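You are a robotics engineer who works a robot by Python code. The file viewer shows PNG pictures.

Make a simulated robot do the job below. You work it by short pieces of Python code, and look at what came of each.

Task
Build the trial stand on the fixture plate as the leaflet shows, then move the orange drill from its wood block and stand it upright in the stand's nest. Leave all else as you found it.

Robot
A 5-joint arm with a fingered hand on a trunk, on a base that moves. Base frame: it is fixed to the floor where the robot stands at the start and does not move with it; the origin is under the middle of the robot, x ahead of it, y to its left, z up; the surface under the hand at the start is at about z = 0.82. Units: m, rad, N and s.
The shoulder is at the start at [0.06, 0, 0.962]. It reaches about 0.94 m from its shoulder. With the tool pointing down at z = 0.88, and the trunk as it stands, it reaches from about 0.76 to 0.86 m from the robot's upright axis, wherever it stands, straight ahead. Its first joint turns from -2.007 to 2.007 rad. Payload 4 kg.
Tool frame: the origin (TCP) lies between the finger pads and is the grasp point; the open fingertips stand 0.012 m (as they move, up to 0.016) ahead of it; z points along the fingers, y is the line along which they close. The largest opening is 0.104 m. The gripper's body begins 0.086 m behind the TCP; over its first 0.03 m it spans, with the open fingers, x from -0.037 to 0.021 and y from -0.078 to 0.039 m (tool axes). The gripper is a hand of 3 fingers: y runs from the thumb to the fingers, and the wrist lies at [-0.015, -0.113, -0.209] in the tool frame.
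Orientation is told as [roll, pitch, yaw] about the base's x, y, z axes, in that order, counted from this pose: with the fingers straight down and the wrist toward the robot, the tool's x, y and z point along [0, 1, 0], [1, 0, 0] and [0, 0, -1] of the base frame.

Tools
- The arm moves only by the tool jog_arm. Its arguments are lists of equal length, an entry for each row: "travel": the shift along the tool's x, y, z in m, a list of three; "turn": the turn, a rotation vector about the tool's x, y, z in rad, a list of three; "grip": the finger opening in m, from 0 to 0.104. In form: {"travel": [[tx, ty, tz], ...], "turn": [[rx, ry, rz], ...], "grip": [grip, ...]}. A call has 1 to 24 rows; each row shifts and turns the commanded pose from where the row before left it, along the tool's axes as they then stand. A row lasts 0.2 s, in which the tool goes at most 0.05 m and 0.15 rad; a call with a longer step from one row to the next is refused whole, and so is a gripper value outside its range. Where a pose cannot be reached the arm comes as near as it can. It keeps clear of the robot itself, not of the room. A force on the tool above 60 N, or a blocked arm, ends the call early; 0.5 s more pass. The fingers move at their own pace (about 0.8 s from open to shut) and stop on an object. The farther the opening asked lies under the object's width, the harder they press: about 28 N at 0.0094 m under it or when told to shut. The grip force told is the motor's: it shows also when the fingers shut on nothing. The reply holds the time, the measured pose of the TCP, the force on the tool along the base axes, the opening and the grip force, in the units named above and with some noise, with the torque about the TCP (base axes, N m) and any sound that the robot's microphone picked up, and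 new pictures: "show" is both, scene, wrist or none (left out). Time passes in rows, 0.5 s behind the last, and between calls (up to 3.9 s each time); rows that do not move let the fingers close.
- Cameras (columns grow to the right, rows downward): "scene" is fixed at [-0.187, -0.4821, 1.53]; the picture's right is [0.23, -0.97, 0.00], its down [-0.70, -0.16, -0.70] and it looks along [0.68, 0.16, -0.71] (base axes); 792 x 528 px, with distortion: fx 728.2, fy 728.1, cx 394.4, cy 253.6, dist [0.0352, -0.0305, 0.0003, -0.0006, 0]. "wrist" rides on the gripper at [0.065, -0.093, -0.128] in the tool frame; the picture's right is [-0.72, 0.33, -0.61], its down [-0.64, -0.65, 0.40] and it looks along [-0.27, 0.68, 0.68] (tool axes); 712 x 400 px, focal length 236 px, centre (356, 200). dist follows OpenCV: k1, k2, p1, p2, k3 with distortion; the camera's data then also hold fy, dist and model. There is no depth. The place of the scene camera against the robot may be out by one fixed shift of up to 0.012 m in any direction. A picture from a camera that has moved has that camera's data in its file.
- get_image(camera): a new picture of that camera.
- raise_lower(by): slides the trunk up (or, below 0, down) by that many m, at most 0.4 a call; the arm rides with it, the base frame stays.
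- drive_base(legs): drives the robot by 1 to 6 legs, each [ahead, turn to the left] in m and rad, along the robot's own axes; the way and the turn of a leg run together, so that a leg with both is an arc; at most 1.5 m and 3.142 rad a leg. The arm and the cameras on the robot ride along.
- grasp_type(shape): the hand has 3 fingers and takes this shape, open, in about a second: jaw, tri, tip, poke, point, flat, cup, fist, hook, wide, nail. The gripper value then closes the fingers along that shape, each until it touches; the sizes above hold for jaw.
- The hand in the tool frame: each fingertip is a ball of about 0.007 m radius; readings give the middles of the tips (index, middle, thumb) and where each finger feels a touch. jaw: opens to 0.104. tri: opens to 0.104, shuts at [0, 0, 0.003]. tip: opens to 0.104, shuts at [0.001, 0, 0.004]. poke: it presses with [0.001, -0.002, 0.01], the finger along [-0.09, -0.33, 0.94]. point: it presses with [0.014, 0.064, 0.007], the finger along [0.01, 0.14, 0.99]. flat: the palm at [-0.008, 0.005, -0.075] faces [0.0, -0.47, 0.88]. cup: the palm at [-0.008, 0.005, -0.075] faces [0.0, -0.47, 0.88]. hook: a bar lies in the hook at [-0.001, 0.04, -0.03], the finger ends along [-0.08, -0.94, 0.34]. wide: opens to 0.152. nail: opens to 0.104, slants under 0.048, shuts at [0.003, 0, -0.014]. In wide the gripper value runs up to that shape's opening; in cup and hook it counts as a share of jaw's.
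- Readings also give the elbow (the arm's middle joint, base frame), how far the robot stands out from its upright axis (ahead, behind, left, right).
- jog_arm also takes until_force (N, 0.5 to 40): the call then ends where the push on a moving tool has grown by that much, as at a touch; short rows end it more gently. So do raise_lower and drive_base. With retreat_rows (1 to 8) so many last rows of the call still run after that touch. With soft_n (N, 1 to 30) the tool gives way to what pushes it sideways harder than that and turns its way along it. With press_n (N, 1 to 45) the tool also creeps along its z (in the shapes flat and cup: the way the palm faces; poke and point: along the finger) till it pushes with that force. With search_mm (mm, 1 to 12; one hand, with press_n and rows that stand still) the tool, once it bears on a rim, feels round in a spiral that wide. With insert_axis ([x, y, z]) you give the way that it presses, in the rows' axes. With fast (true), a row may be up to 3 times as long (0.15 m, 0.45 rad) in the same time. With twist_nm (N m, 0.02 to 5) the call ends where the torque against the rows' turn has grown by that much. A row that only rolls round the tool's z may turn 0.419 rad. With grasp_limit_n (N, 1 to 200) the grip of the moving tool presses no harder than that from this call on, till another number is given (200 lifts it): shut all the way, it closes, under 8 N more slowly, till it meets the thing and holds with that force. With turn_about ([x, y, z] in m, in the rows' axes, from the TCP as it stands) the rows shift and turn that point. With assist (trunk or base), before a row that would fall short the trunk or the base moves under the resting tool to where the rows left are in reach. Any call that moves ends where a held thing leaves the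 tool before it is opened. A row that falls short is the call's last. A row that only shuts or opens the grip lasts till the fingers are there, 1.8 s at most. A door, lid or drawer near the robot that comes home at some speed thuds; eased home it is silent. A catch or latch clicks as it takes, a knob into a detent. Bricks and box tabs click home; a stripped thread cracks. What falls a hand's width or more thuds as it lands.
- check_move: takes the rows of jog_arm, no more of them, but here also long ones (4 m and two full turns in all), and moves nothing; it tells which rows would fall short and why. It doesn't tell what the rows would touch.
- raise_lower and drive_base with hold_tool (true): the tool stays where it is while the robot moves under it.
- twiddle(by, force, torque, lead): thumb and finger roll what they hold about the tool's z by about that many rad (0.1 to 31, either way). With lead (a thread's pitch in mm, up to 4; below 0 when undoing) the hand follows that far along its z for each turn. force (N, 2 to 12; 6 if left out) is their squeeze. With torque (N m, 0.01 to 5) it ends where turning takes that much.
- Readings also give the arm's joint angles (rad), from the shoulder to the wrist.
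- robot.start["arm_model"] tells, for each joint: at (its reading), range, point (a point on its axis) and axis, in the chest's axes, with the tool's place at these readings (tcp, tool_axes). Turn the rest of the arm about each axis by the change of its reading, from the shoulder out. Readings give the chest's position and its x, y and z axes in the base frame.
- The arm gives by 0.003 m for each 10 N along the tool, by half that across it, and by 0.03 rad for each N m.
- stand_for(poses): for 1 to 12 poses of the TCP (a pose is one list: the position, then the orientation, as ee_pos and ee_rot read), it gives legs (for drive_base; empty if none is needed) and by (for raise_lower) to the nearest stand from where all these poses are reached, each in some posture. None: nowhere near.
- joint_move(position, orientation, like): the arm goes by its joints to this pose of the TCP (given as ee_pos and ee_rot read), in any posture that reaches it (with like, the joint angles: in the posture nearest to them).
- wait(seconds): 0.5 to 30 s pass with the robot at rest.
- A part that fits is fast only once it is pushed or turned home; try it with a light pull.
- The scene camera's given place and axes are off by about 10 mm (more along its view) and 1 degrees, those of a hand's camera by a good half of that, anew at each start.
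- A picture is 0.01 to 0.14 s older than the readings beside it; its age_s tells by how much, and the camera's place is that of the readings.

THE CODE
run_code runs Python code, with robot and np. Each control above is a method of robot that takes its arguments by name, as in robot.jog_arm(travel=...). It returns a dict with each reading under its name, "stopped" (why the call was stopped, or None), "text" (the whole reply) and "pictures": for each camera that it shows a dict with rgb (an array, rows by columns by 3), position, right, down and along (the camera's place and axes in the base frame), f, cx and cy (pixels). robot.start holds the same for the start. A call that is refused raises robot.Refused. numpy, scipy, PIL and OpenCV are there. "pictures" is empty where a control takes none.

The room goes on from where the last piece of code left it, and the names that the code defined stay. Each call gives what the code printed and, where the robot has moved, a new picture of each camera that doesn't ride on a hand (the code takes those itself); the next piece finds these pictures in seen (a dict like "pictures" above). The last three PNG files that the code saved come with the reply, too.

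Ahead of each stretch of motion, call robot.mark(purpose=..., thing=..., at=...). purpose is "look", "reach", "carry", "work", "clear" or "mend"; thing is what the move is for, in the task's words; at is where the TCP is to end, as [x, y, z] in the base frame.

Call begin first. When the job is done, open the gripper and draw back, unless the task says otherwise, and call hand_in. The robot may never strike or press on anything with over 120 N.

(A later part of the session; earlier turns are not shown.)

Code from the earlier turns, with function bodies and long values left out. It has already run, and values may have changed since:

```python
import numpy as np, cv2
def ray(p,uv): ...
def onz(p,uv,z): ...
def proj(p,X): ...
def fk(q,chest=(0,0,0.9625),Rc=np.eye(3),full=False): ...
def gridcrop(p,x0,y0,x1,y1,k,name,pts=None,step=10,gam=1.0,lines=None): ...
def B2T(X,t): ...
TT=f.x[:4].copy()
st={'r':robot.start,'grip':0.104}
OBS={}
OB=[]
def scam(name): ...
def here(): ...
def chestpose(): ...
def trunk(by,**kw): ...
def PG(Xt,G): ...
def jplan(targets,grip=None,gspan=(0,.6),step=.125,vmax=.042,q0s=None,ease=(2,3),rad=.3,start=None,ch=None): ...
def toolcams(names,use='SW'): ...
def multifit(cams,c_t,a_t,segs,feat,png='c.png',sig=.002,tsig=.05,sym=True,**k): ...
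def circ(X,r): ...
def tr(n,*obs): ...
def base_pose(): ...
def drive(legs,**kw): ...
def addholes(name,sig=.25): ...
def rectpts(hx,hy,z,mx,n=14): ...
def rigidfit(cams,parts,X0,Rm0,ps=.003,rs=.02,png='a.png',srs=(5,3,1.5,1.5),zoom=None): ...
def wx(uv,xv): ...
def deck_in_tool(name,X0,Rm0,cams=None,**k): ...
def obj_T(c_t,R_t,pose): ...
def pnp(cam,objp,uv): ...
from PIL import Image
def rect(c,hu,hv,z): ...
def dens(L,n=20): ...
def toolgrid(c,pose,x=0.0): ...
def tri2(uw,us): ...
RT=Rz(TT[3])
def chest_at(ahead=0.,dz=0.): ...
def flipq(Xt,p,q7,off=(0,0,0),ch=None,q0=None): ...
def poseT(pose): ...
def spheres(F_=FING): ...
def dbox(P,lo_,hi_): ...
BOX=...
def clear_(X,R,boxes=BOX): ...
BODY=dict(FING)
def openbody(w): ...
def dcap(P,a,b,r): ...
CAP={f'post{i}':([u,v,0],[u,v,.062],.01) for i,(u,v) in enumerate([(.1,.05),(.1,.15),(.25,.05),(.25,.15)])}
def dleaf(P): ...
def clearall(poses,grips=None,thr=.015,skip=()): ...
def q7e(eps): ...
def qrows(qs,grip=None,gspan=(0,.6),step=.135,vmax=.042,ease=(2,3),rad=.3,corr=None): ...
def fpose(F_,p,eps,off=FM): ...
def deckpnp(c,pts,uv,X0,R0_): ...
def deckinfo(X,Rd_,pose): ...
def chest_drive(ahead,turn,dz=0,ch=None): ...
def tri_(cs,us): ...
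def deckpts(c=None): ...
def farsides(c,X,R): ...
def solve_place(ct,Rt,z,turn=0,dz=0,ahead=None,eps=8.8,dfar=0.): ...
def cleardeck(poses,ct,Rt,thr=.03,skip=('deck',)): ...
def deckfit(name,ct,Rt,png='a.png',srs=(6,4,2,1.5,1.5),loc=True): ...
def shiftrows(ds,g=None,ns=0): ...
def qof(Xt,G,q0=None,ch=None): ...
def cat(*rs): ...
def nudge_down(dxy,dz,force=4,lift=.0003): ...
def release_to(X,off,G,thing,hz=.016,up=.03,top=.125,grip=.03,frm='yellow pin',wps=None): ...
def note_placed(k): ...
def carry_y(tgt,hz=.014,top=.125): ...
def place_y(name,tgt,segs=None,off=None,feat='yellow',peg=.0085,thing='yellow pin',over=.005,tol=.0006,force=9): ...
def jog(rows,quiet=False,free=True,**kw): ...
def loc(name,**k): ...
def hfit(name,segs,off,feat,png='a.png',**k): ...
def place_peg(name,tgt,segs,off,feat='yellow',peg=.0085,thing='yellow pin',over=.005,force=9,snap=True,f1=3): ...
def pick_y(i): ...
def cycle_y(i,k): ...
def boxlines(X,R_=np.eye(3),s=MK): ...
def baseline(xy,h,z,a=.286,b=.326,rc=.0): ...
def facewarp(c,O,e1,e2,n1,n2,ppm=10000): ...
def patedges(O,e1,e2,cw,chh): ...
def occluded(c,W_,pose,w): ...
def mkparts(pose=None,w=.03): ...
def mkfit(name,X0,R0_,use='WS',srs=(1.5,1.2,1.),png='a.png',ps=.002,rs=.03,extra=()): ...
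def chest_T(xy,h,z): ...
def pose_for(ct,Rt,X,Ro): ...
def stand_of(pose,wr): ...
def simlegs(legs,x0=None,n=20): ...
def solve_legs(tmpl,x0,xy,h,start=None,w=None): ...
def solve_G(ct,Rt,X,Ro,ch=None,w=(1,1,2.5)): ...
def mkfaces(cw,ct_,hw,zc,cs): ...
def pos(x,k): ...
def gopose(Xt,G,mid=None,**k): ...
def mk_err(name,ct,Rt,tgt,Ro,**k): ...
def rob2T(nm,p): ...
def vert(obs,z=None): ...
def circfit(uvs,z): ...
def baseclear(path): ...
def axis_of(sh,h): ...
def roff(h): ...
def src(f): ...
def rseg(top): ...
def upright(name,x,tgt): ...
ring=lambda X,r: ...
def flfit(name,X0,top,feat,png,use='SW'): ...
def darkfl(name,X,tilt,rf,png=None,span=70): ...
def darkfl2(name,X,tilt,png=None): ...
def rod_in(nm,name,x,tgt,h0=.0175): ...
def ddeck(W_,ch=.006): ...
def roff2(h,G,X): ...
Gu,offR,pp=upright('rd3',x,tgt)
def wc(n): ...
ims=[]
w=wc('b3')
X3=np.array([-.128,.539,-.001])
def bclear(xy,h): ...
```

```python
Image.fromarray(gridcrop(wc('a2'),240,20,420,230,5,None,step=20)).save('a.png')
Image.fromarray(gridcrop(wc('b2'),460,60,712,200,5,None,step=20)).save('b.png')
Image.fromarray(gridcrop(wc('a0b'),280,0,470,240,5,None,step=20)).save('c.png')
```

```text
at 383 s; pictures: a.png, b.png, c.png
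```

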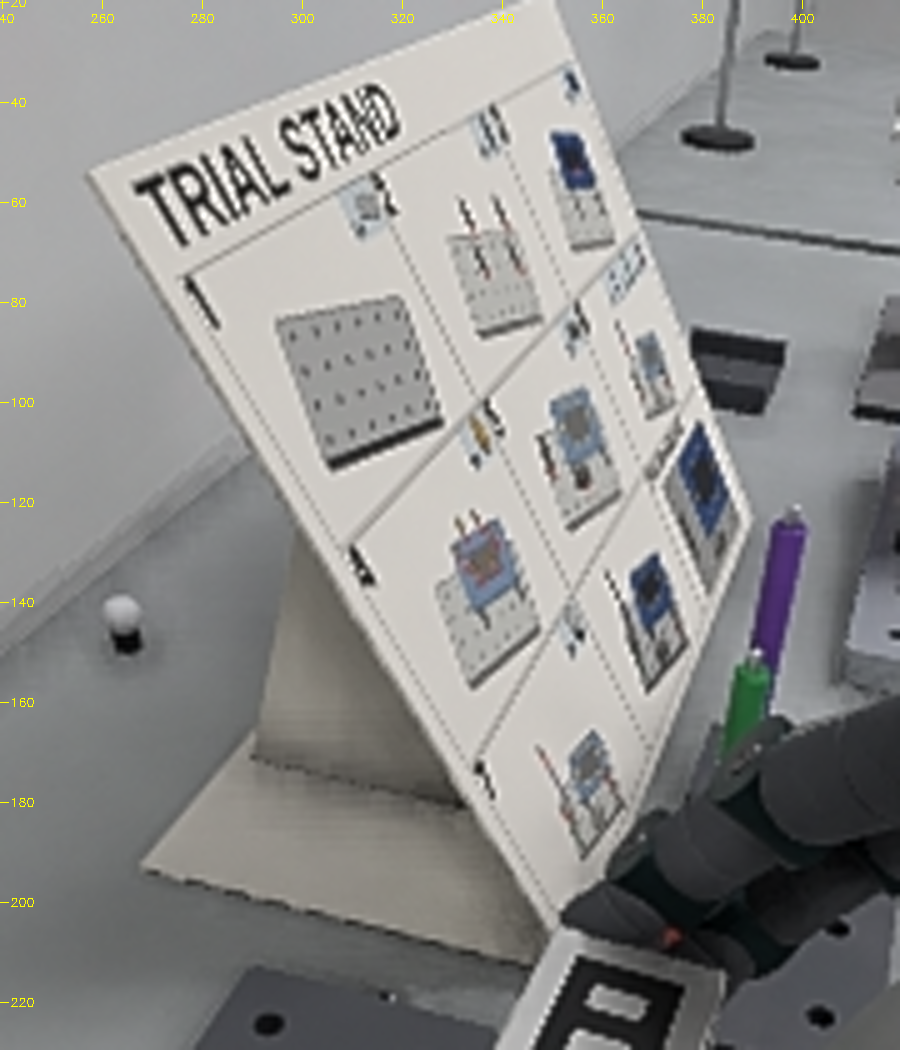

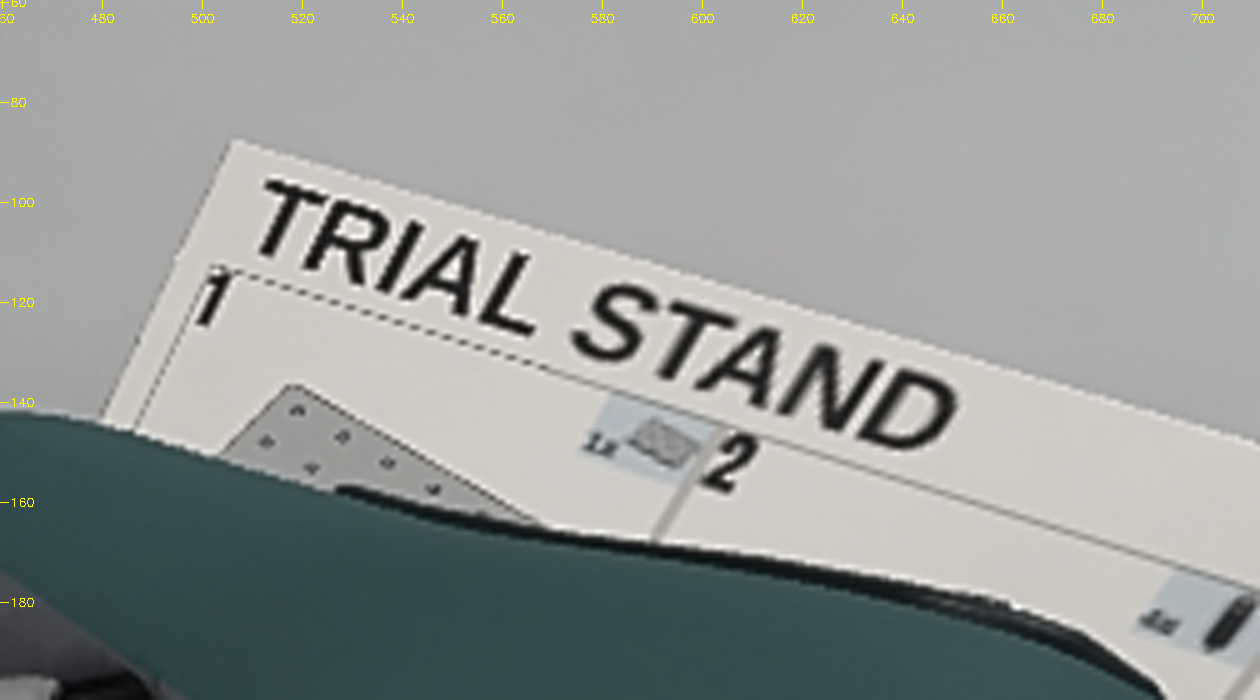

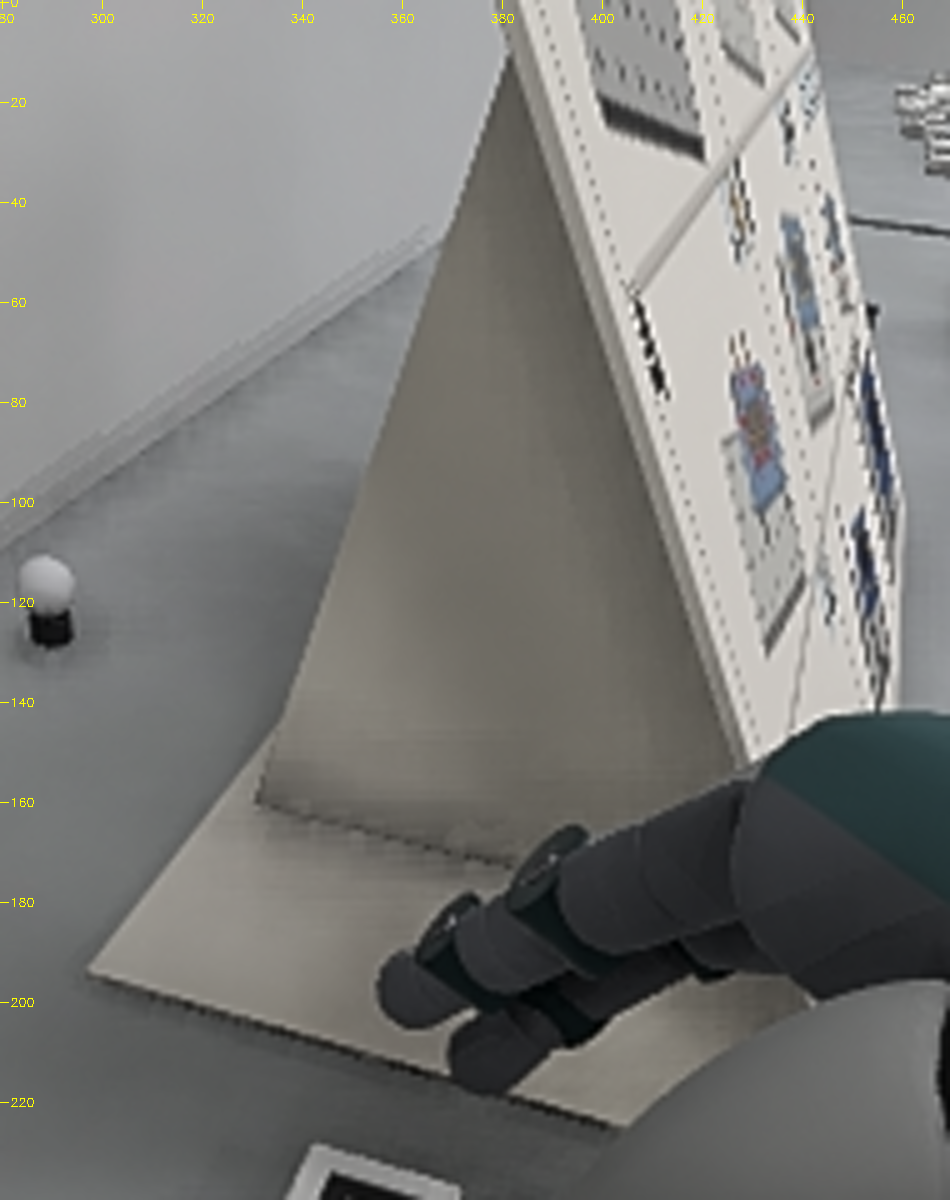

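```python
print('top-left',tri_([wc('a2'),wc('b2')],[(258,54),(506,87.5)]))
print('base corner',tri_([wc('a2'),wc('a0b')],[(268,192),(297,193.5)]))
print('gusset foot',tri_([wc('a2'),wc('a0b')],[(290,171),(330.5,160)]))
def onu(c,uv,u):
    v=ray(c,np.array(uv,float));o=np.array(c['position']);t=(u-o[0])/v[:,0];return o+v*t[:,None]
print('gusset edge',onu(wc('a0b'),[[330.5,160],[355,88],[381,12]],-.192))
print('left edge back',onu(wc('a0b'),[[378,0],[381,12],[402,78],[427,152]],-.277))
print('left edge back',onu(wc('a2'),[[257,55],[298,128],[347,206]],-.277))
```

```text
top-left (array([-0.2792,  0.4002,  0.2418]), np.float64(0.38317639983498))
base corner (array([-0.2836,  0.4383, -0.0127]), np.float64(0.23250955115432248))
gusset foot (array([-0.2052,  0.428 , -0.0109]), np.float64(0.19505988644806393))
gusset edge [[-0.192   0.4338 -0.0211]
 [-0.192   0.4017  0.0876]
 [-0.192   0.3807  0.1587]]
left edge back [[-0.277   0.3628  0.1725]
 [-0.277   0.3601  0.1669]
 [-0.277   0.3392  0.131 ]
 [-0.277   0.3064  0.0769]]
left edge back [[-0.277   0.4036  0.2403]
 [-0.277   0.3552  0.1448]
 [-0.277   0.2681 -0.0023]]
at 383 s; pictures: none, as the robot has not moved
```

```python
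def dseg2(q,a,b):
    a,b=np.array(a),np.array(b);t=np.clip((q-a)@(b-a)/((b-a)@(b-a)),0,1);return np.linalg.norm(q-a-t[:,None]*(b-a),axis=1)
def dleaf(P):
    d=dseg2(P[:,1:],[.253,-.022],[.402,.241]);return np.hypot(d,np.maximum(0,np.maximum(P[:,0]-.141,-.279-P[:,0])))-.003
def dgus(P):
    q=P[:,1:];a,b,c=[.256,-.02],[.434,-.02],[.372,.185]
    d=np.minimum(np.minimum(dseg2(q,a,b),dseg2(q,b,c)),dseg2(q,c,a))
    cr=lambda p,r:(r[0]-p[0])*(q[:,1]-p[1])-(r[1]-p[1])*(q[:,0]-p[0])
    d=np.where((cr(a,b)>0)&(cr(b,c)>0)&(cr(c,a)>0),0,d);return np.hypot(d,np.maximum(0,np.maximum(P[:,0]-.07,-.205-P[:,0])))
BOX['lbase']=([-.284,.25,-.03],[.141,.443,-.017]);BOX['wall']=([-2,.597,-1],[2,.8,2]);BOX['table']=([-.563,-.083,-.06],[1.5,.6,-.022])
def armspheres(q,ch,w):
    P,R,pts=fk(q,*ch,full=True);X,Rt_=poseT((P,R));S_={k:(X+p@Rt_.T,r) for k,(p,r) in openbody(w).items()}
    sh,el,wr=[B2T(pts[i],TT) for i in (1,3,5)];t=np.linspace(0,1,16)[:,None]
    S_['fore']=(el+t*(wr-el),.07-.015*t[:,0]);S_['up']=(sh+t*(el-sh),.07+0*t[:,0]);return S_
def armclear(q,ch,w,skip=(),thr=.03):
    o={}
    for k,(W_,r) in armspheres(q,ch,w).items():
        ds={b:dbox(W_,*v) for b,v in BOX.items()};ds.update({b:dcap(W_,*v) for b,v in CAP.items()});ds['leaf']=dleaf(W_);ds['gus']=dgus(W_)
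        for b,d in ds.items():
            if b not in skip and (d-r).min()<thr:o[k+'-'+b]=round(float((d-r).min()*1000),1)
    return dict(sorted(o.items(),key=lambda kv:kv[1]))
def qball(X,ch,p,q7,q0=(0.3,1.3,0,.4,0,0,0),off=(0,0,.003)):
    return flipq(X,p,q7,off=off,ch=ch,q0=q0)
q0=np.array(st['r']['joint angles']);print('present p',37+np.degrees(np.pi-q0[1]-q0[3]-q0[5]),q0)
cz=B2T(chestpose()[0],TT)[2];print('chest z',cz)
out=[]
for q7 in np.arange(-3,3.01,.25):
  bb=None
  for p in range(64,126,4):
    for zc in (.08,.14,.2):
        ch=chest_T((-.85,-.06),-35,zc);q,e=qball(X3,ch,p,q7)
        if e>1e-4 or q[3]<.12 or abs(q[5])>1.95: continue
        o=armclear(q,ch,.028);m=min(o.values()) if o else 30
        if bb is None or m>bb[0]: bb=(m,round(q7,2),p,zc,q.round(2),dict(list(o.items())[:5]))
  print(bb)
```

```text
present p 78.40150935785385 [1.778 0.892 0.    1.389 0.    0.138 0.009]
chest z 0.27074312676598655
(-23.8, np.float64(-3.0), 80, 0.08, array([ 0.26,  1.29,  0.  ,  0.36,  0.  ,  0.74, -3.  ]), {'m-table': -23.8, 'c-gus': -18.9, 'i-table': -14.4, 'fore-leaf': 3.2, 'p2-table': 3.4})
(-26.0, np.float64(-2.75), 80, 0.14, array([ 0.25,  1.39,  0.  ,  0.32,  0.  ,  0.68, -2.75]), {'c-gus': -26.0, 'm-table': -19.3, 'i-table': -13.8, 'fore-leaf': 5.7, 'p1-table': 6.5})
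(-19.2, np.float64(-2.5), 92, 0.08, array([ 0.25,  1.14,  0.  ,  0.74,  0.  ,  0.31, -2.5 ]), {'i-table': -19.2, 'm-table': -18.1, 'c-gus': -17.2, 'p1-table': -5.8, 'p2-table': 2.3})
(-10.8, np.float64(-2.25), 84, 0.14, array([ 0.24,  1.43,  0.  ,  0.25,  0.  ,  0.65, -2.25]), {'c-gus': -10.8, 'i-table': -9.0, 'm-table': -6.1, 'p1-table': 11.1, 'fore-leaf': 13.5})
(-5.4, np.float64(-2.0), 88, 0.08, array([ 0.24,  1.31,  0.  ,  0.33,  0.  ,  0.62, -2.  ]), {'i-table': -5.4, 'm-table': 2.0, 'c-gus': 6.6, 'm-wall': 12.9, 'p1-table': 15.1})
(-1.9, np.float64(-1.75), 100, 0.08, array([ 0.24,  1.13,  0.  ,  0.76,  0.  ,  0.15, -1.75]), {'i-table': -1.9, 'c-lbase': 0.7, 'c-table': 5.7, 'm-wall': 6.2, 'm-table': 10.8})
(0.9, np.float64(-1.5), 96, 0.08, array([ 0.24,  1.2 ,  0.  ,  0.57,  0.  ,  0.35, -1.5 ]), {'i-table': 0.9, 'm-wall': 2.9, 'c-lbase': 13.6, 'm-table': 15.7, 'fore-leaf': 17.3})
(3.8, np.float64(-1.25), 100, 0.08, array([ 0.25,  1.17,  0.  ,  0.65,  0.  ,  0.23, -1.25]), {'m-wall': 3.8, 'c-lbase': 5.0, 'i-table': 5.3, 'c-table': 10.0, 't-table': 14.0})
(6.9, np.float64(-1.0), 100, 0.08, array([ 0.26,  1.18,  0.  ,  0.6 ,  0.  ,  0.26, -1.  ]), {'m-wall': 6.9, 'fore-leaf': 8.9, 'i-table': 9.3, 't-table': 10.7, 'i-wall': 13.9})
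(6.6, np.float64(-0.75), 104, 0.08, array([ 0.27,  1.15,  0.  ,  0.7 ,  0.  ,  0.13, -0.75]), {'t-table': 6.6, 'fore-leaf': 6.6, 'h-leaf': 12.7, 'i-table': 14.2, 'm-wall': 14.9})
(3.2, np.float64(-0.5), 108, 0.08, array([ 0.28,  1.12,  0.  ,  0.79,  0.  , -0.  , -0.5 ]), {'t-table': 3.2, 'fore-leaf': 4.8, 'h-leaf': 10.0, 'c-table': 18.3, 'i-table': 19.0})
(0.6, np.float64(-0.25), 112, 0.08, array([ 0.29,  1.1 ,  0.  ,  0.87,  0.  , -0.13, -0.25]), {'t-table': 0.6, 'fore-leaf': 3.7, 'h-leaf': 8.6, 'h-gus': 11.6, 'c-table': 22.5})
(-1.1, np.float64(0.0), 116, 0.08, array([ 0.3 ,  1.09,  0.  ,  0.93,  0.  , -0.26,  0.  ]), {'t-table': -1.1, 'h-gus': 1.3, 'fore-leaf': 4.2, 'h-leaf': 9.0, 'p2-gus': 26.3})
(-5.6, np.float64(0.25), 112, 0.08, array([ 0.31,  1.1 ,  0.  ,  0.89,  0.  , -0.15,  0.25]), {'fore-leaf': -5.6, 'h-gus': -4.9, 'h-leaf': 0.2, 't-table': 0.6, 'p2-gus': 22.4})
(-12.2, np.float64(0.5), 112, 0.08, array([ 0.32,  1.1 ,  0.  ,  0.91,  0.  , -0.17,  0.5 ]), {'h-gus': -12.2, 'fore-leaf': -7.8, 'h-leaf': -1.6, 't-table': 2.1, 'p2-gus': 13.9})
(-15.9, np.float64(0.75), 124, 0.08, array([ 0.33,  1.14,  0.  ,  1.  ,  0.  , -0.52,  0.75]), {'h-mrack': -15.9, 'h-gus': -15.3, 'fore-mrack': -13.0, 'h-lbase': -10.8, 'fore-lbase': -7.8})
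(-17.4, np.float64(1.0), 120, 0.08, array([ 0.33,  1.13,  0.  ,  0.99,  0.  , -0.43,  1.  ]), {'h-gus': -17.4, 'h-mrack': -8.7, 'p2-gus': -7.5, 'fore-mrack': -5.8, 'h-lbase': -4.6})
(-17.4, np.float64(1.25), 120, 0.08, array([ 0.33,  1.15,  0.  ,  1.  ,  0.  , -0.45,  1.25]), {'h-mrack': -17.4, 'h-gus': -16.7, 'fore-mrack': -14.4, 'h-lbase': -14.1, 'p2-gus': -11.4})
(-15.6, np.float64(1.5), 116, 0.08, array([ 0.33,  1.14,  0.  ,  0.99,  0.  , -0.37,  1.5 ]), {'h-gus': -15.6, 'h-mrack': -12.0, 'p2-gus': -10.2, 'fore-mrack': -9.0, 'h-lbase': -7.5})
(-13.0, np.float64(1.75), 112, 0.08, array([ 0.32,  1.13,  0.  ,  0.99,  0.  , -0.29,  1.75]), {'h-gus': -13.0, 'm-table': -8.4, 'p2-gus': -6.2, 'h-mrack': -5.9, 'h-lbase': -4.2})
(-15.3, np.float64(2.0), 92, 0.08, array([0.32, 1.12, 0.  , 0.79, 0.  , 0.27, 2.  ]), {'m-table': -15.3, 'fore-leaf': -15.3, 'h-gus': -9.3, 'h-leaf': -7.4, 'p2-table': 4.7})
(-19.8, np.float64(2.25), 84, 0.08, array([0.31, 1.18, 0.  , 0.61, 0.  , 0.53, 2.25]), {'m-table': -19.8, 'fore-leaf': -19.0, 'h-leaf': -7.7, 'h-gus': 0.9, 'i-table': 2.0})
(-22.7, np.float64(2.5), 80, 0.08, array([0.3 , 1.24, 0.  , 0.45, 0.  , 0.69, 2.5 ]), {'m-table': -22.7, 'fore-leaf': -16.7, 'h-leaf': -4.2, 'i-table': -2.8, 'p2-table': 4.4})
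(-25.6, np.float64(2.75), 80, 0.08, array([0.29, 1.23, 0.  , 0.48, 0.  , 0.68, 2.75]), {'m-table': -25.6, 'fore-leaf': -9.8, 'i-table': -8.5, 'h-leaf': 1.1, 'p2-table': 1.2})
(-26.1, np.float64(3.0), 80, 0.08, array([0.27, 1.24, 0.  , 0.46, 0.  , 0.69, 3.  ]), {'m-table': -26.1, 'i-table': -12.4, 'c-gus': -6.7, 'fore-leaf': -3.3, 'p2-table': 0.8})
at 383 s; pictures: none, as the robot has not moved
```

```python
def overlay(n,png):
    o=OBS[n];c=scam(n);r=o['r'];q=np.array(r['joint angles']);ch=(np.array(r['chest position']),np.array(r['chest axes']).T)
    im=gridcrop(c,0,0,792,528,2,None,step=50)
    for k,(W_,rr) in armspheres(q,ch,r['gripper_width']).items():
        if k in('i','m','t','up'): continue
        for p,ra in zip(W_[::3],rr[::3]):
            d=p-np.array(c['position']);L=np.linalg.norm(d);d/=L;e1=np.cross(d,[0,0,1]);e1/=np.linalg.norm(e1);e2=np.cross(d,e1);a=np.linspace(0,2*np.pi,40)[:,None]
            u=proj(c,p+ra*(np.cos(a)*e1+np.sin(a)*e2));cv2.polylines(im,[np.round(u*2+.5).astype(np.int32)],True,(255,0,0) if k=='fore' else (255,255,0),1)
    Image.fromarray(im).save(png)
overlay('rd7','a.png');overlay('b4','b.png');overlay('a1','c.png')
```

```text
at 383 s; pictures: a.png, b.png, c.png
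```

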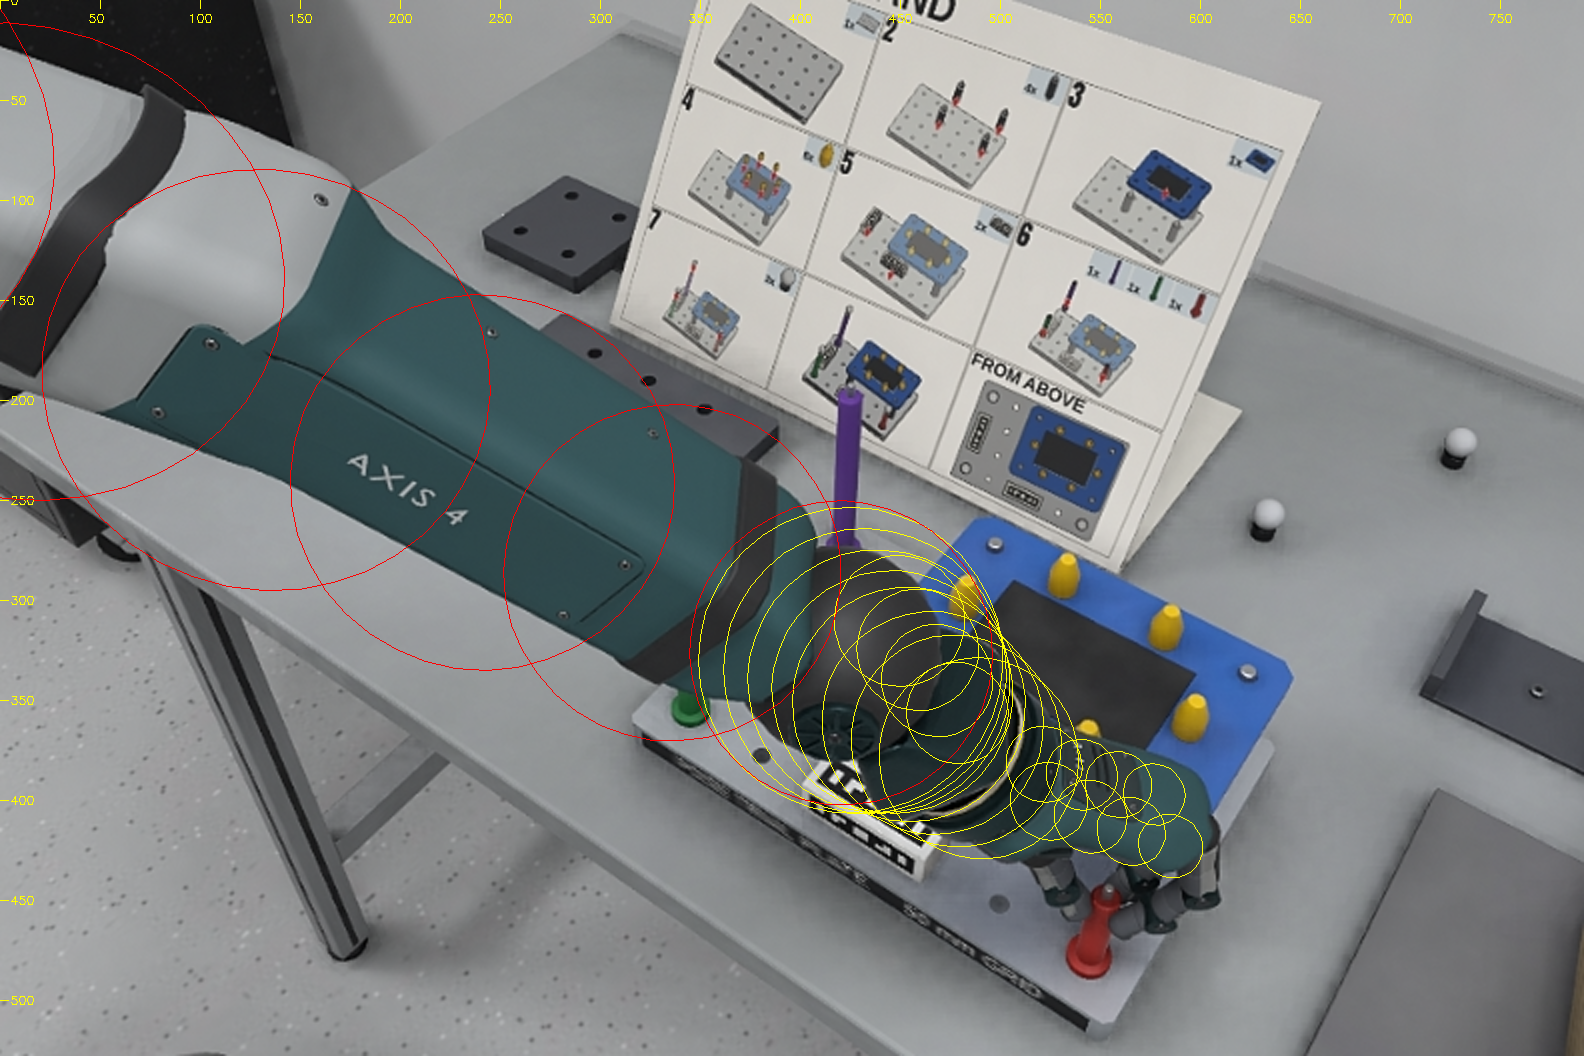

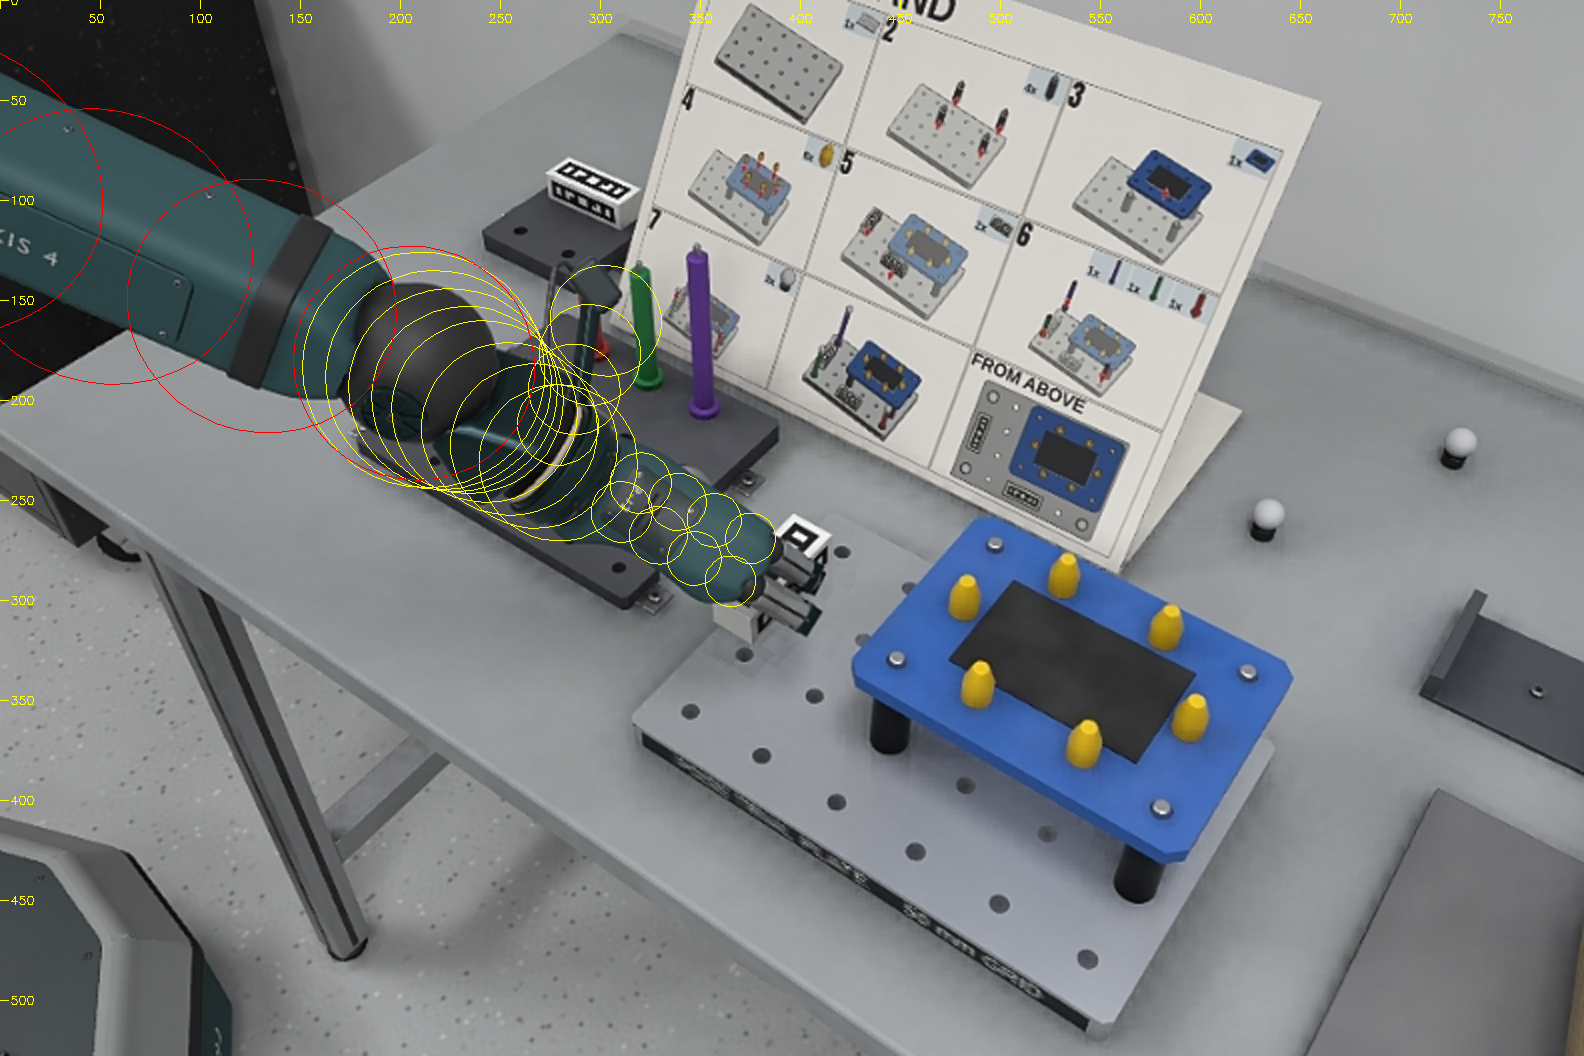

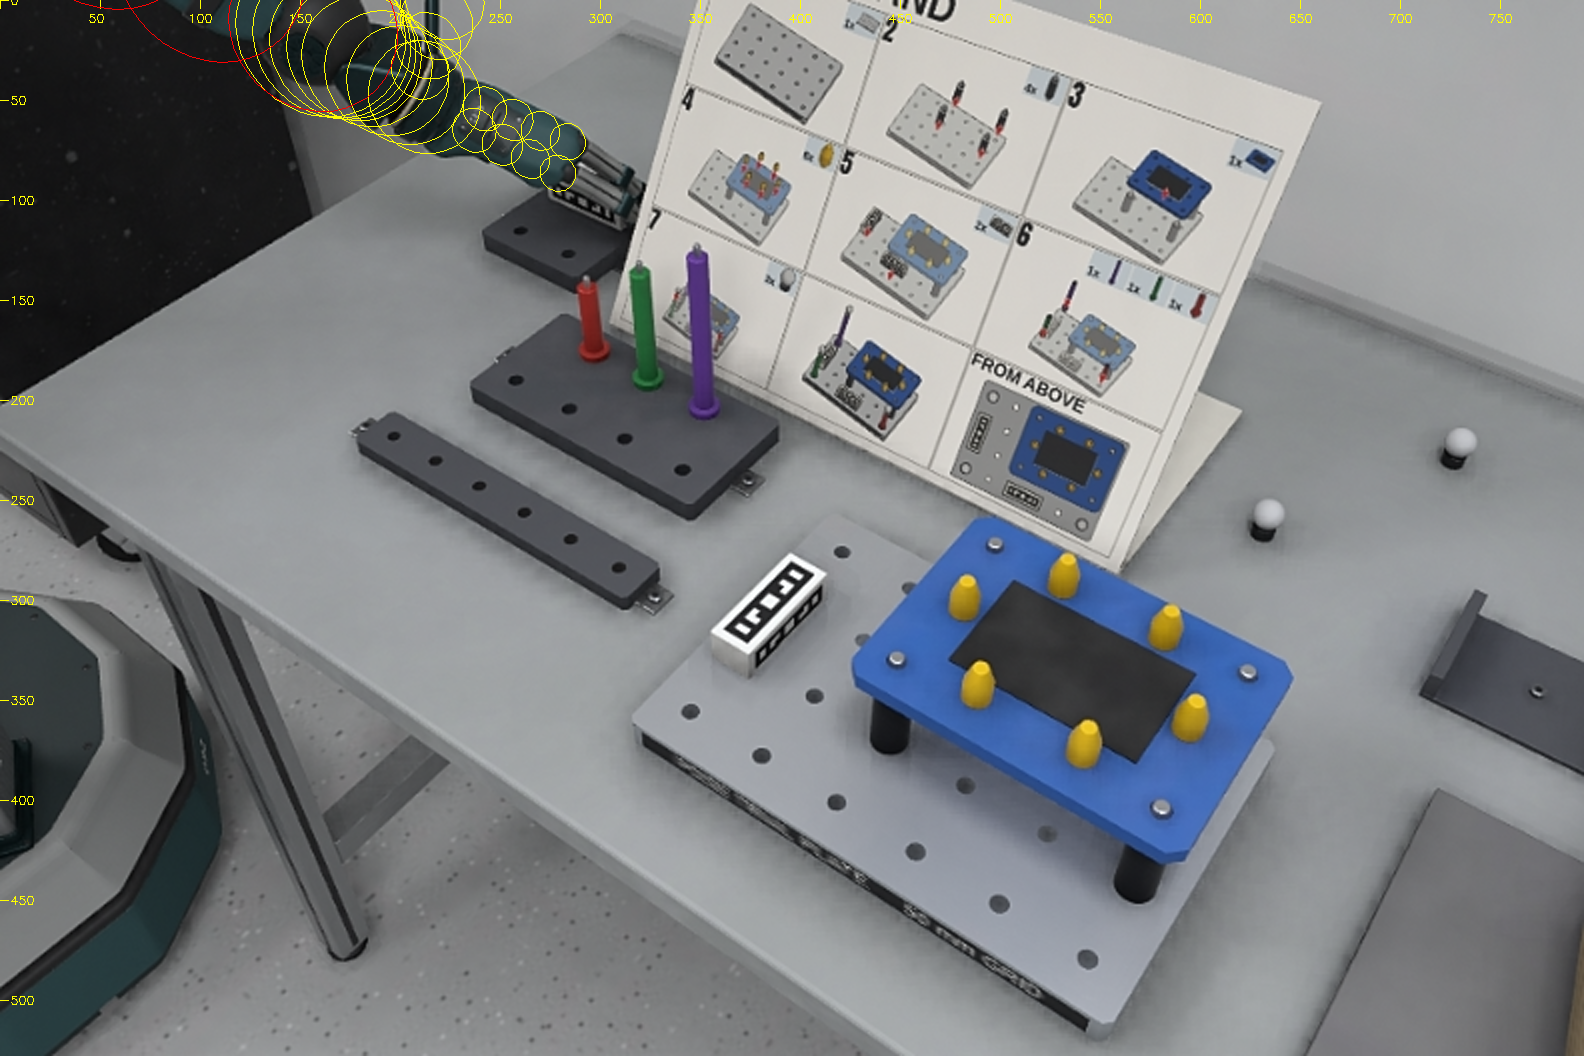

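```python
BODY['h']=[(BODY['h'][0][0],.039),(BODY['h'][1][0],.044),(BODY['h'][2][0],.043)]
def armspheres(q,ch,w):
    P,R,pts=fk(q,*ch,full=True);X,Rt_=poseT((P,R));S_={k:(X+p@Rt_.T,r) for k,(p,r) in OB(round(w,3)).items()}
    sh,el,wr=[B2T(pts[i],TT) for i in (1,3,5)];t=np.linspace(0,1,21)[:,None]
    S_['fore']=(el+t*(wr-el),np.interp(t[:,0],[0,.4,.8,.9,1],[.07,.057,.050,.046,.04]));S_['up']=(sh+t*(el-sh),.07+0*t[:,0]);return S_
import functools
OB=functools.lru_cache(None)(openbody)
from scipy.optimize import minimize
def score(x,ret=False):
    u,v,h,zc,p,q7=x[0]/10,x[1]/10,x[2]*20,x[3]/5,x[4]*20,x[5]
    ch=chest_T((u,v),h,zc);q,e=qball(X3,ch,p,q7);o=armclear(q,ch,.028,thr=.05)
    d=np.array([val+(6 if 'table' in k and k[0] in 'imt' else 0) for k,val in o.items()]);m=-4*np.log(np.exp(-d/4).sum())
    b=bclear((u,v),h)
    s=-m+e*5000+max(0,.022-b)*3000+max(0,.45-q[3])*50+max(0,.06-zc)*300
    return (s,(u,v,h,zc,p,q7),q.round(2),b,o) if ret else s
for x0 in ([-8.5,-.6,-35/20,.5,5,-1],[-8.9,-.6,0,.5,5.3,-.8]):
    f=minimize(score,x0,method='Nelder-Mead',options=dict(maxfev=500,initial_simplex=np.array(x0)+np.r_[np.zeros((1,6)),np.eye(6)*.15]));print(score(f.x,True))
```

```text
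(np.float64(-8.567567538060617), (np.float64(-0.851237091233098), np.float64(-0.07086589532346774), np.float64(-30.561404522591687), np.float64(0.06035287322832188), np.float64(104.28608227740139), np.float64(-0.6839679334112541)), array([ 0.35,  1.19,  0.  ,  0.55,  0.  ,  0.22, -0.68]), 0.024, {'t-table': 5.9, 'i-table': 15.3, 'fore-leaf': 15.4, 'm-wall': 17.2, 'i-wall': 17.4, 'c-table': 19.0, 'c-lbase': 25.1, 'm-table': 25.4, 'h-leaf': 25.6, 'h-gus': 29.1, 'p1-wall': 31.2, 'p2-wall': 38.1})
(np.float64(42.151303803982536), (np.float64(-0.8807717954130834), np.float64(-0.044334477566869986), np.float64(-3.1775395628500247), np.float64(0.11538129951823924), np.float64(112.80587024486789), np.float64(-0.7270932579963783)), array([ 0.89,  1.37,  0.  ,  0.45,  0.  , -0.  , -0.73]), 0.011, {'c-table': -9.1, 't-table': 4.0, 'c-lbase': 15.8, 'i-table': 16.7, 'i-wall': 18.0, 'm-wall': 19.7, 'm-table': 28.0, 'p1-wall': 31.2, 'h-gus': 35.2, 'p2-wall': 39.9, 'fore-leaf': 45.1, 'h-leaf': 49.8})
at 383 s; pictures: none, as the robot has not moved
```

```python
def bp(r):
    c=np.array(r['chest position']);Rc=np.array(r['chest axes']).T;f=RT.T@Rc[:,0];return B2T(c,TT)[:2],np.degrees(np.arctan2(-f[0],f[1]))
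last=None;vis=[]
for n,o in OBS.items():
    try: p=bp(o['r'])
    except Exception as e: continue
    if last is None or np.linalg.norm(p[0]-last[0])>.02 or abs(p[1]-last[1])>3: print(n,p[0].round(3),round(p[1],1));vis.append(p)
    last=p
gu,gv=np.meshgrid(np.arange(-1.8,1.6,.004),np.arange(.6,-1.6,-.004));Pf=np.c_[gu.ravel(),gv.ravel(),np.full(gu.size,-.8434)]
def floorview(c):
    d=(Pf-c['position'])@c['along'];uv=proj(c,np.where(d[:,None]>.05,Pf,np.array(c['position'])+np.array(c['along'])));uv[d<=.05]=-10
    uv=uv.reshape(*gu.shape,2).astype(np.float32);return cv2.remap(c['rgb'].astype(np.float32),uv[...,0],uv[...,1],cv2.INTER_LINEAR).clip(0,255).astype(np.uint8)
def fmark(im,n):
    for xy,h in vis: cv2.circle(im,(int((xy[0]+1.8)/.004),int((.6-xy[1])/.004)),72,(0,255,255),1)
    for xy in ((-.851,-.071),(-.95,-.33)): cv2.circle(im,(int((xy[0]+1.8)/.004),int((.6-xy[1])/.004)),82,(255,0,0),1)
    cv2.putText(im,n,(5,20),0,.7,(255,255,0),2);return im
ims=[fmark(floorview(wc(n)),n) for n in ('b2','b3','b8','rd3')]
Image.fromarray(np.vstack([np.hstack(ims[:2]),np.hstack(ims[2:])])).save('a.png')
```

```text
start [-0.175 -0.374] 22.7
d1 [ 0.311 -0.406] 86.5
m1 [ 0.17  -0.393] 82.3
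m8 [ 0.063 -0.377] 82.2
b3 [-0.521 -0.499] 67.9
b4 [-0.653 -0.403] 50.4
a0 [-0.914 -0.211] 57.2
a3 [-0.29  -0.448] 56.4
rd2 [-0.29  -0.447] 45.6
at 383 s; pictures: a.png
```

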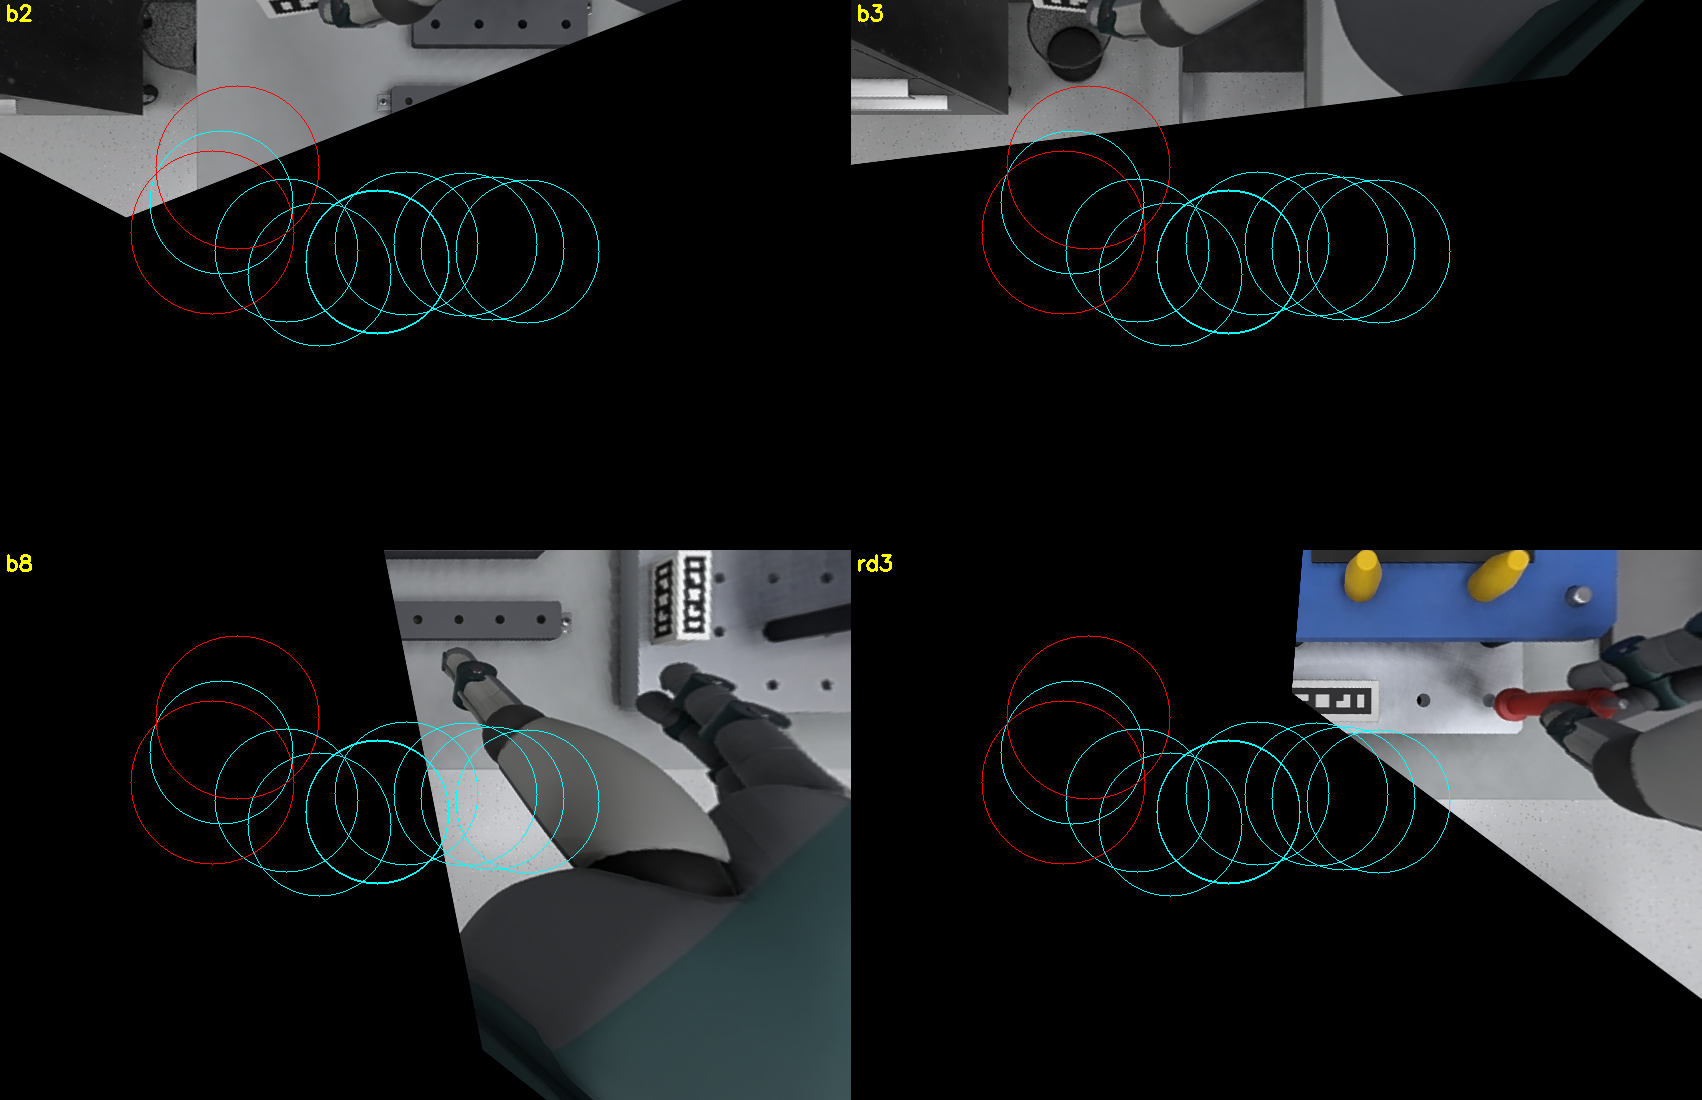

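```python
print('trolley top far corner',tri_([wc('b2'),wc('b3')],[(158,17),(248,57)]),'handle',tri_([wc('b2'),wc('b3')],[(172,62),(266,108)]))
BOX['trolley']=([-1.9,.11,-.85],[-1.06,.6,.2])
tm=lambda x:[[x[0],x[1]],[x[2],x[3]],[x[4],x[5]],[.07,0]]
tm=lambda x:[[x[0],x[1]],[x[2],-1.55+x[3]],[.09,0]]
legs=solve_legs(tm,np.array([.6,.5,.17,-.2]),np.array([-.853,-.073]),-31);print(np.round(legs,3),baseclear(simlegs(legs)))
for xy,h in simlegs(legs,n=4): print(xy.round(3),round(h,1))
chF=chest_T((-.853,-.073),-31,.07);qg,e=qball(X3,chF,104,-.68);print(qg,e,armclear(qg,chF,.028))
sh=B2T(chF[0]+.06*chF[1][:,0],TT);dr=(X3-sh)[:2];print(sh,np.linalg.norm(dr));dr/=np.linalg.norm(dr)
for rr,z in ((.45,.14),(.48,.12),(.55,.1),(.65,.07),(.75,.05),(.82,.04),(.86,.025)):
    Xk=np.r_[sh[:2]+dr*rr,z];q,e=qball(Xk,chF,104,-.68,q0=(.3,.3,0,2,0,0,0));print(rr,Xk,q.round(2),round(e,4),armclear(q,chF,.028))
print(RT.T@fk(qg,*chF)[1])
```

```text
trolley top far corner (array([-1.1375,  0.5869,  0.1237]), np.float64(0.0725792834970207)) handle (array([-1.087 ,  0.5426,  0.0313]), np.float64(1.0084518042216644))
[[ 0.724  0.551]
 [-0.057 -1.889]
 [ 0.09   0.   ]] {'leg': -0.092, 'cab': 0.025, 'bin': 0.018, 'leg2': 0.802}
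[-0.428 -0.33 ] 53.5
[-0.581 -0.233] 61.4
[-0.745 -0.157] 69.3
[-0.919 -0.105] 77.2
[-0.906 -0.111] 50.2
[-0.898 -0.123] 23.1
[-0.895 -0.137] -3.9
[-0.9  -0.15] -31.0
[-0.888 -0.131] -31.0
[-0.876 -0.112] -31.0
[-0.865 -0.092] -31.0
[-0.853 -0.073] -31.0
[ 0.3373  1.2293  0.      0.5065  0.      0.2365 -0.68  ] 6.037663026843782e-11 {'t-table': 5.9, 'fore-leaf': 14.7, 'i-table': 15.2, 'm-wall': 17.1, 'i-wall': 17.3, 'c-table': 20.0, 'h-leaf': 25.1, 'm-table': 25.3, 'c-lbase': 26.0, 'h-gus': 28.9}
[-0.8221 -0.0216  0.07  ] 0.892194104956574
0.45 [-0.472   0.2612  0.14  ] [ 0.32 -0.36  0.    2.42  0.   -0.08 -0.68] 0.0 {}
0.48 [-0.4487  0.28    0.12  ] [ 0.33 -0.23  0.    2.38  0.   -0.17 -0.68] 0.0 {}
0.55 [-0.3942  0.324   0.1   ] [ 0.33  0.    0.    2.2   0.   -0.24 -0.68] 0.0 {}
0.65 [-0.3164  0.3868  0.07  ] [ 0.33  0.31  0.    1.9   0.   -0.24 -0.68] 0.0 {}
0.75 [-0.2386  0.4497  0.05  ] [ 0.33  0.6   0.    1.51  0.   -0.14 -0.68] 0.0 {'h-leaf': 26.9}
0.82 [-0.1842  0.4936  0.04  ] [ 0.34  0.83  0.    1.15  0.   -0.   -0.68] 0.0 {'h-leaf': 9.9, 'fore-leaf': 27.0}
0.86 [-0.153   0.5188  0.025 ] [ 0.34  1.    0.    0.87  0.    0.1  -0.68] 0.0 {'h-leaf': 8.9, 'fore-leaf': 11.9}
[[-0.6855  0.2927  0.6667]
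 [ 0.4418  0.895   0.0614]
 [-0.5787  0.3366 -0.7428]]
at 383 s; pictures: none, as the robot has not moved
```

```python
for a2 in (.16,.22,.28):
    tm=lambda x:[[.12,x[0]],[x[1],0],[a2,x[2]],[.06,0]]
    legs=solve_legs(tm,np.array([.6,.45,-1.9]),np.array([-.856,-.078]),-31);print(np.round(legs,3).tolist(),baseclear(simlegs(legs)),np.min([p[0] for p in simlegs(legs)],0))
a=here();ch=chestpose();q0=np.array(st['r']['joint angles'])
qa=qof(a+[0,-.002,.03],Gu,q0,ch);qb=qof(a+[-.01,-.03,.11],Gu,q0,ch)
qc=np.array([.36,-.15,0,2.3,0,-.17,-.68])
st_g=st['grip'];st['grip']=.022
rows,poses=qrows([qa,qb,qc],grip=.028,rad=.15);st['grip']=st_g
print(len(poses),clearall(poses,rows['grip'],.03))
for p,R_ in poses: print(B2T(p,TT))
print(37+np.degrees(np.pi-qc[1]-qc[3]-qc[5]))
```

```text
[[0.12, 0.492], [0.462, 0.0], [0.16, -1.829], [0.06, 0.0]] {'leg': 0.0, 'cab': 0.025, 'bin': 0.046, 'leg2': 0.787} [-0.8993 -0.4434]
[[0.12, 0.564], [0.426, 0.0], [0.22, -1.902], [0.06, 0.0]] {'leg': 0.0, 'cab': 0.025, 'bin': 0.046, 'leg2': 0.787} [-0.9032 -0.4434]
[[0.12, 0.64], [0.391, 0.0], [0.28, -1.977], [0.06, 0.0]] {'leg': 0.013, 'cab': 0.025, 'bin': 0.046, 'leg2': 0.787} [-0.9067 -0.4435]
26 {'i-deck': (4.8, 0), 'i-post2': (18.1, 0), 'i-red': (5.6, 0), 'm-deck': (16.1, 0), 'm-red': (5.8, 0), 't-red': (4.4, 0)}
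[ 0.249  -0.0006  0.0686]
[ 0.2473 -0.0081  0.1035]
[ 0.2394 -0.0168  0.1418]
[0.2143 0.0001 0.1676]
[0.1856 0.0261 0.1797]
[0.1554 0.0518 0.1888]
[0.1235 0.0755 0.1977]
[0.0901 0.097  0.2065]
[0.0553 0.1162 0.2151]
[0.0193 0.133  0.2236]
[-0.0179  0.1474  0.2319]
[-0.056   0.1591  0.24  ]
[-0.0948  0.1681  0.2479]
[-0.1343  0.1744  0.2556]
[-0.1741  0.1778  0.2631]
[-0.2141  0.1784  0.2704]
[-0.2541  0.176   0.2774]
[-0.2939  0.1705  0.2841]
[-0.3331  0.1621  0.2906]
[-0.3717  0.1507  0.2968]
[-0.4093  0.1363  0.3027]
[-0.4456  0.1189  0.3082]
[-0.4805  0.0985  0.3134]
[-0.5103  0.0778  0.3177]
[-0.5289  0.0632  0.3204]
[-0.5369  0.0563  0.3215]
103.554356564097
at 383 s; pictures: none, as the robot has not moved
```

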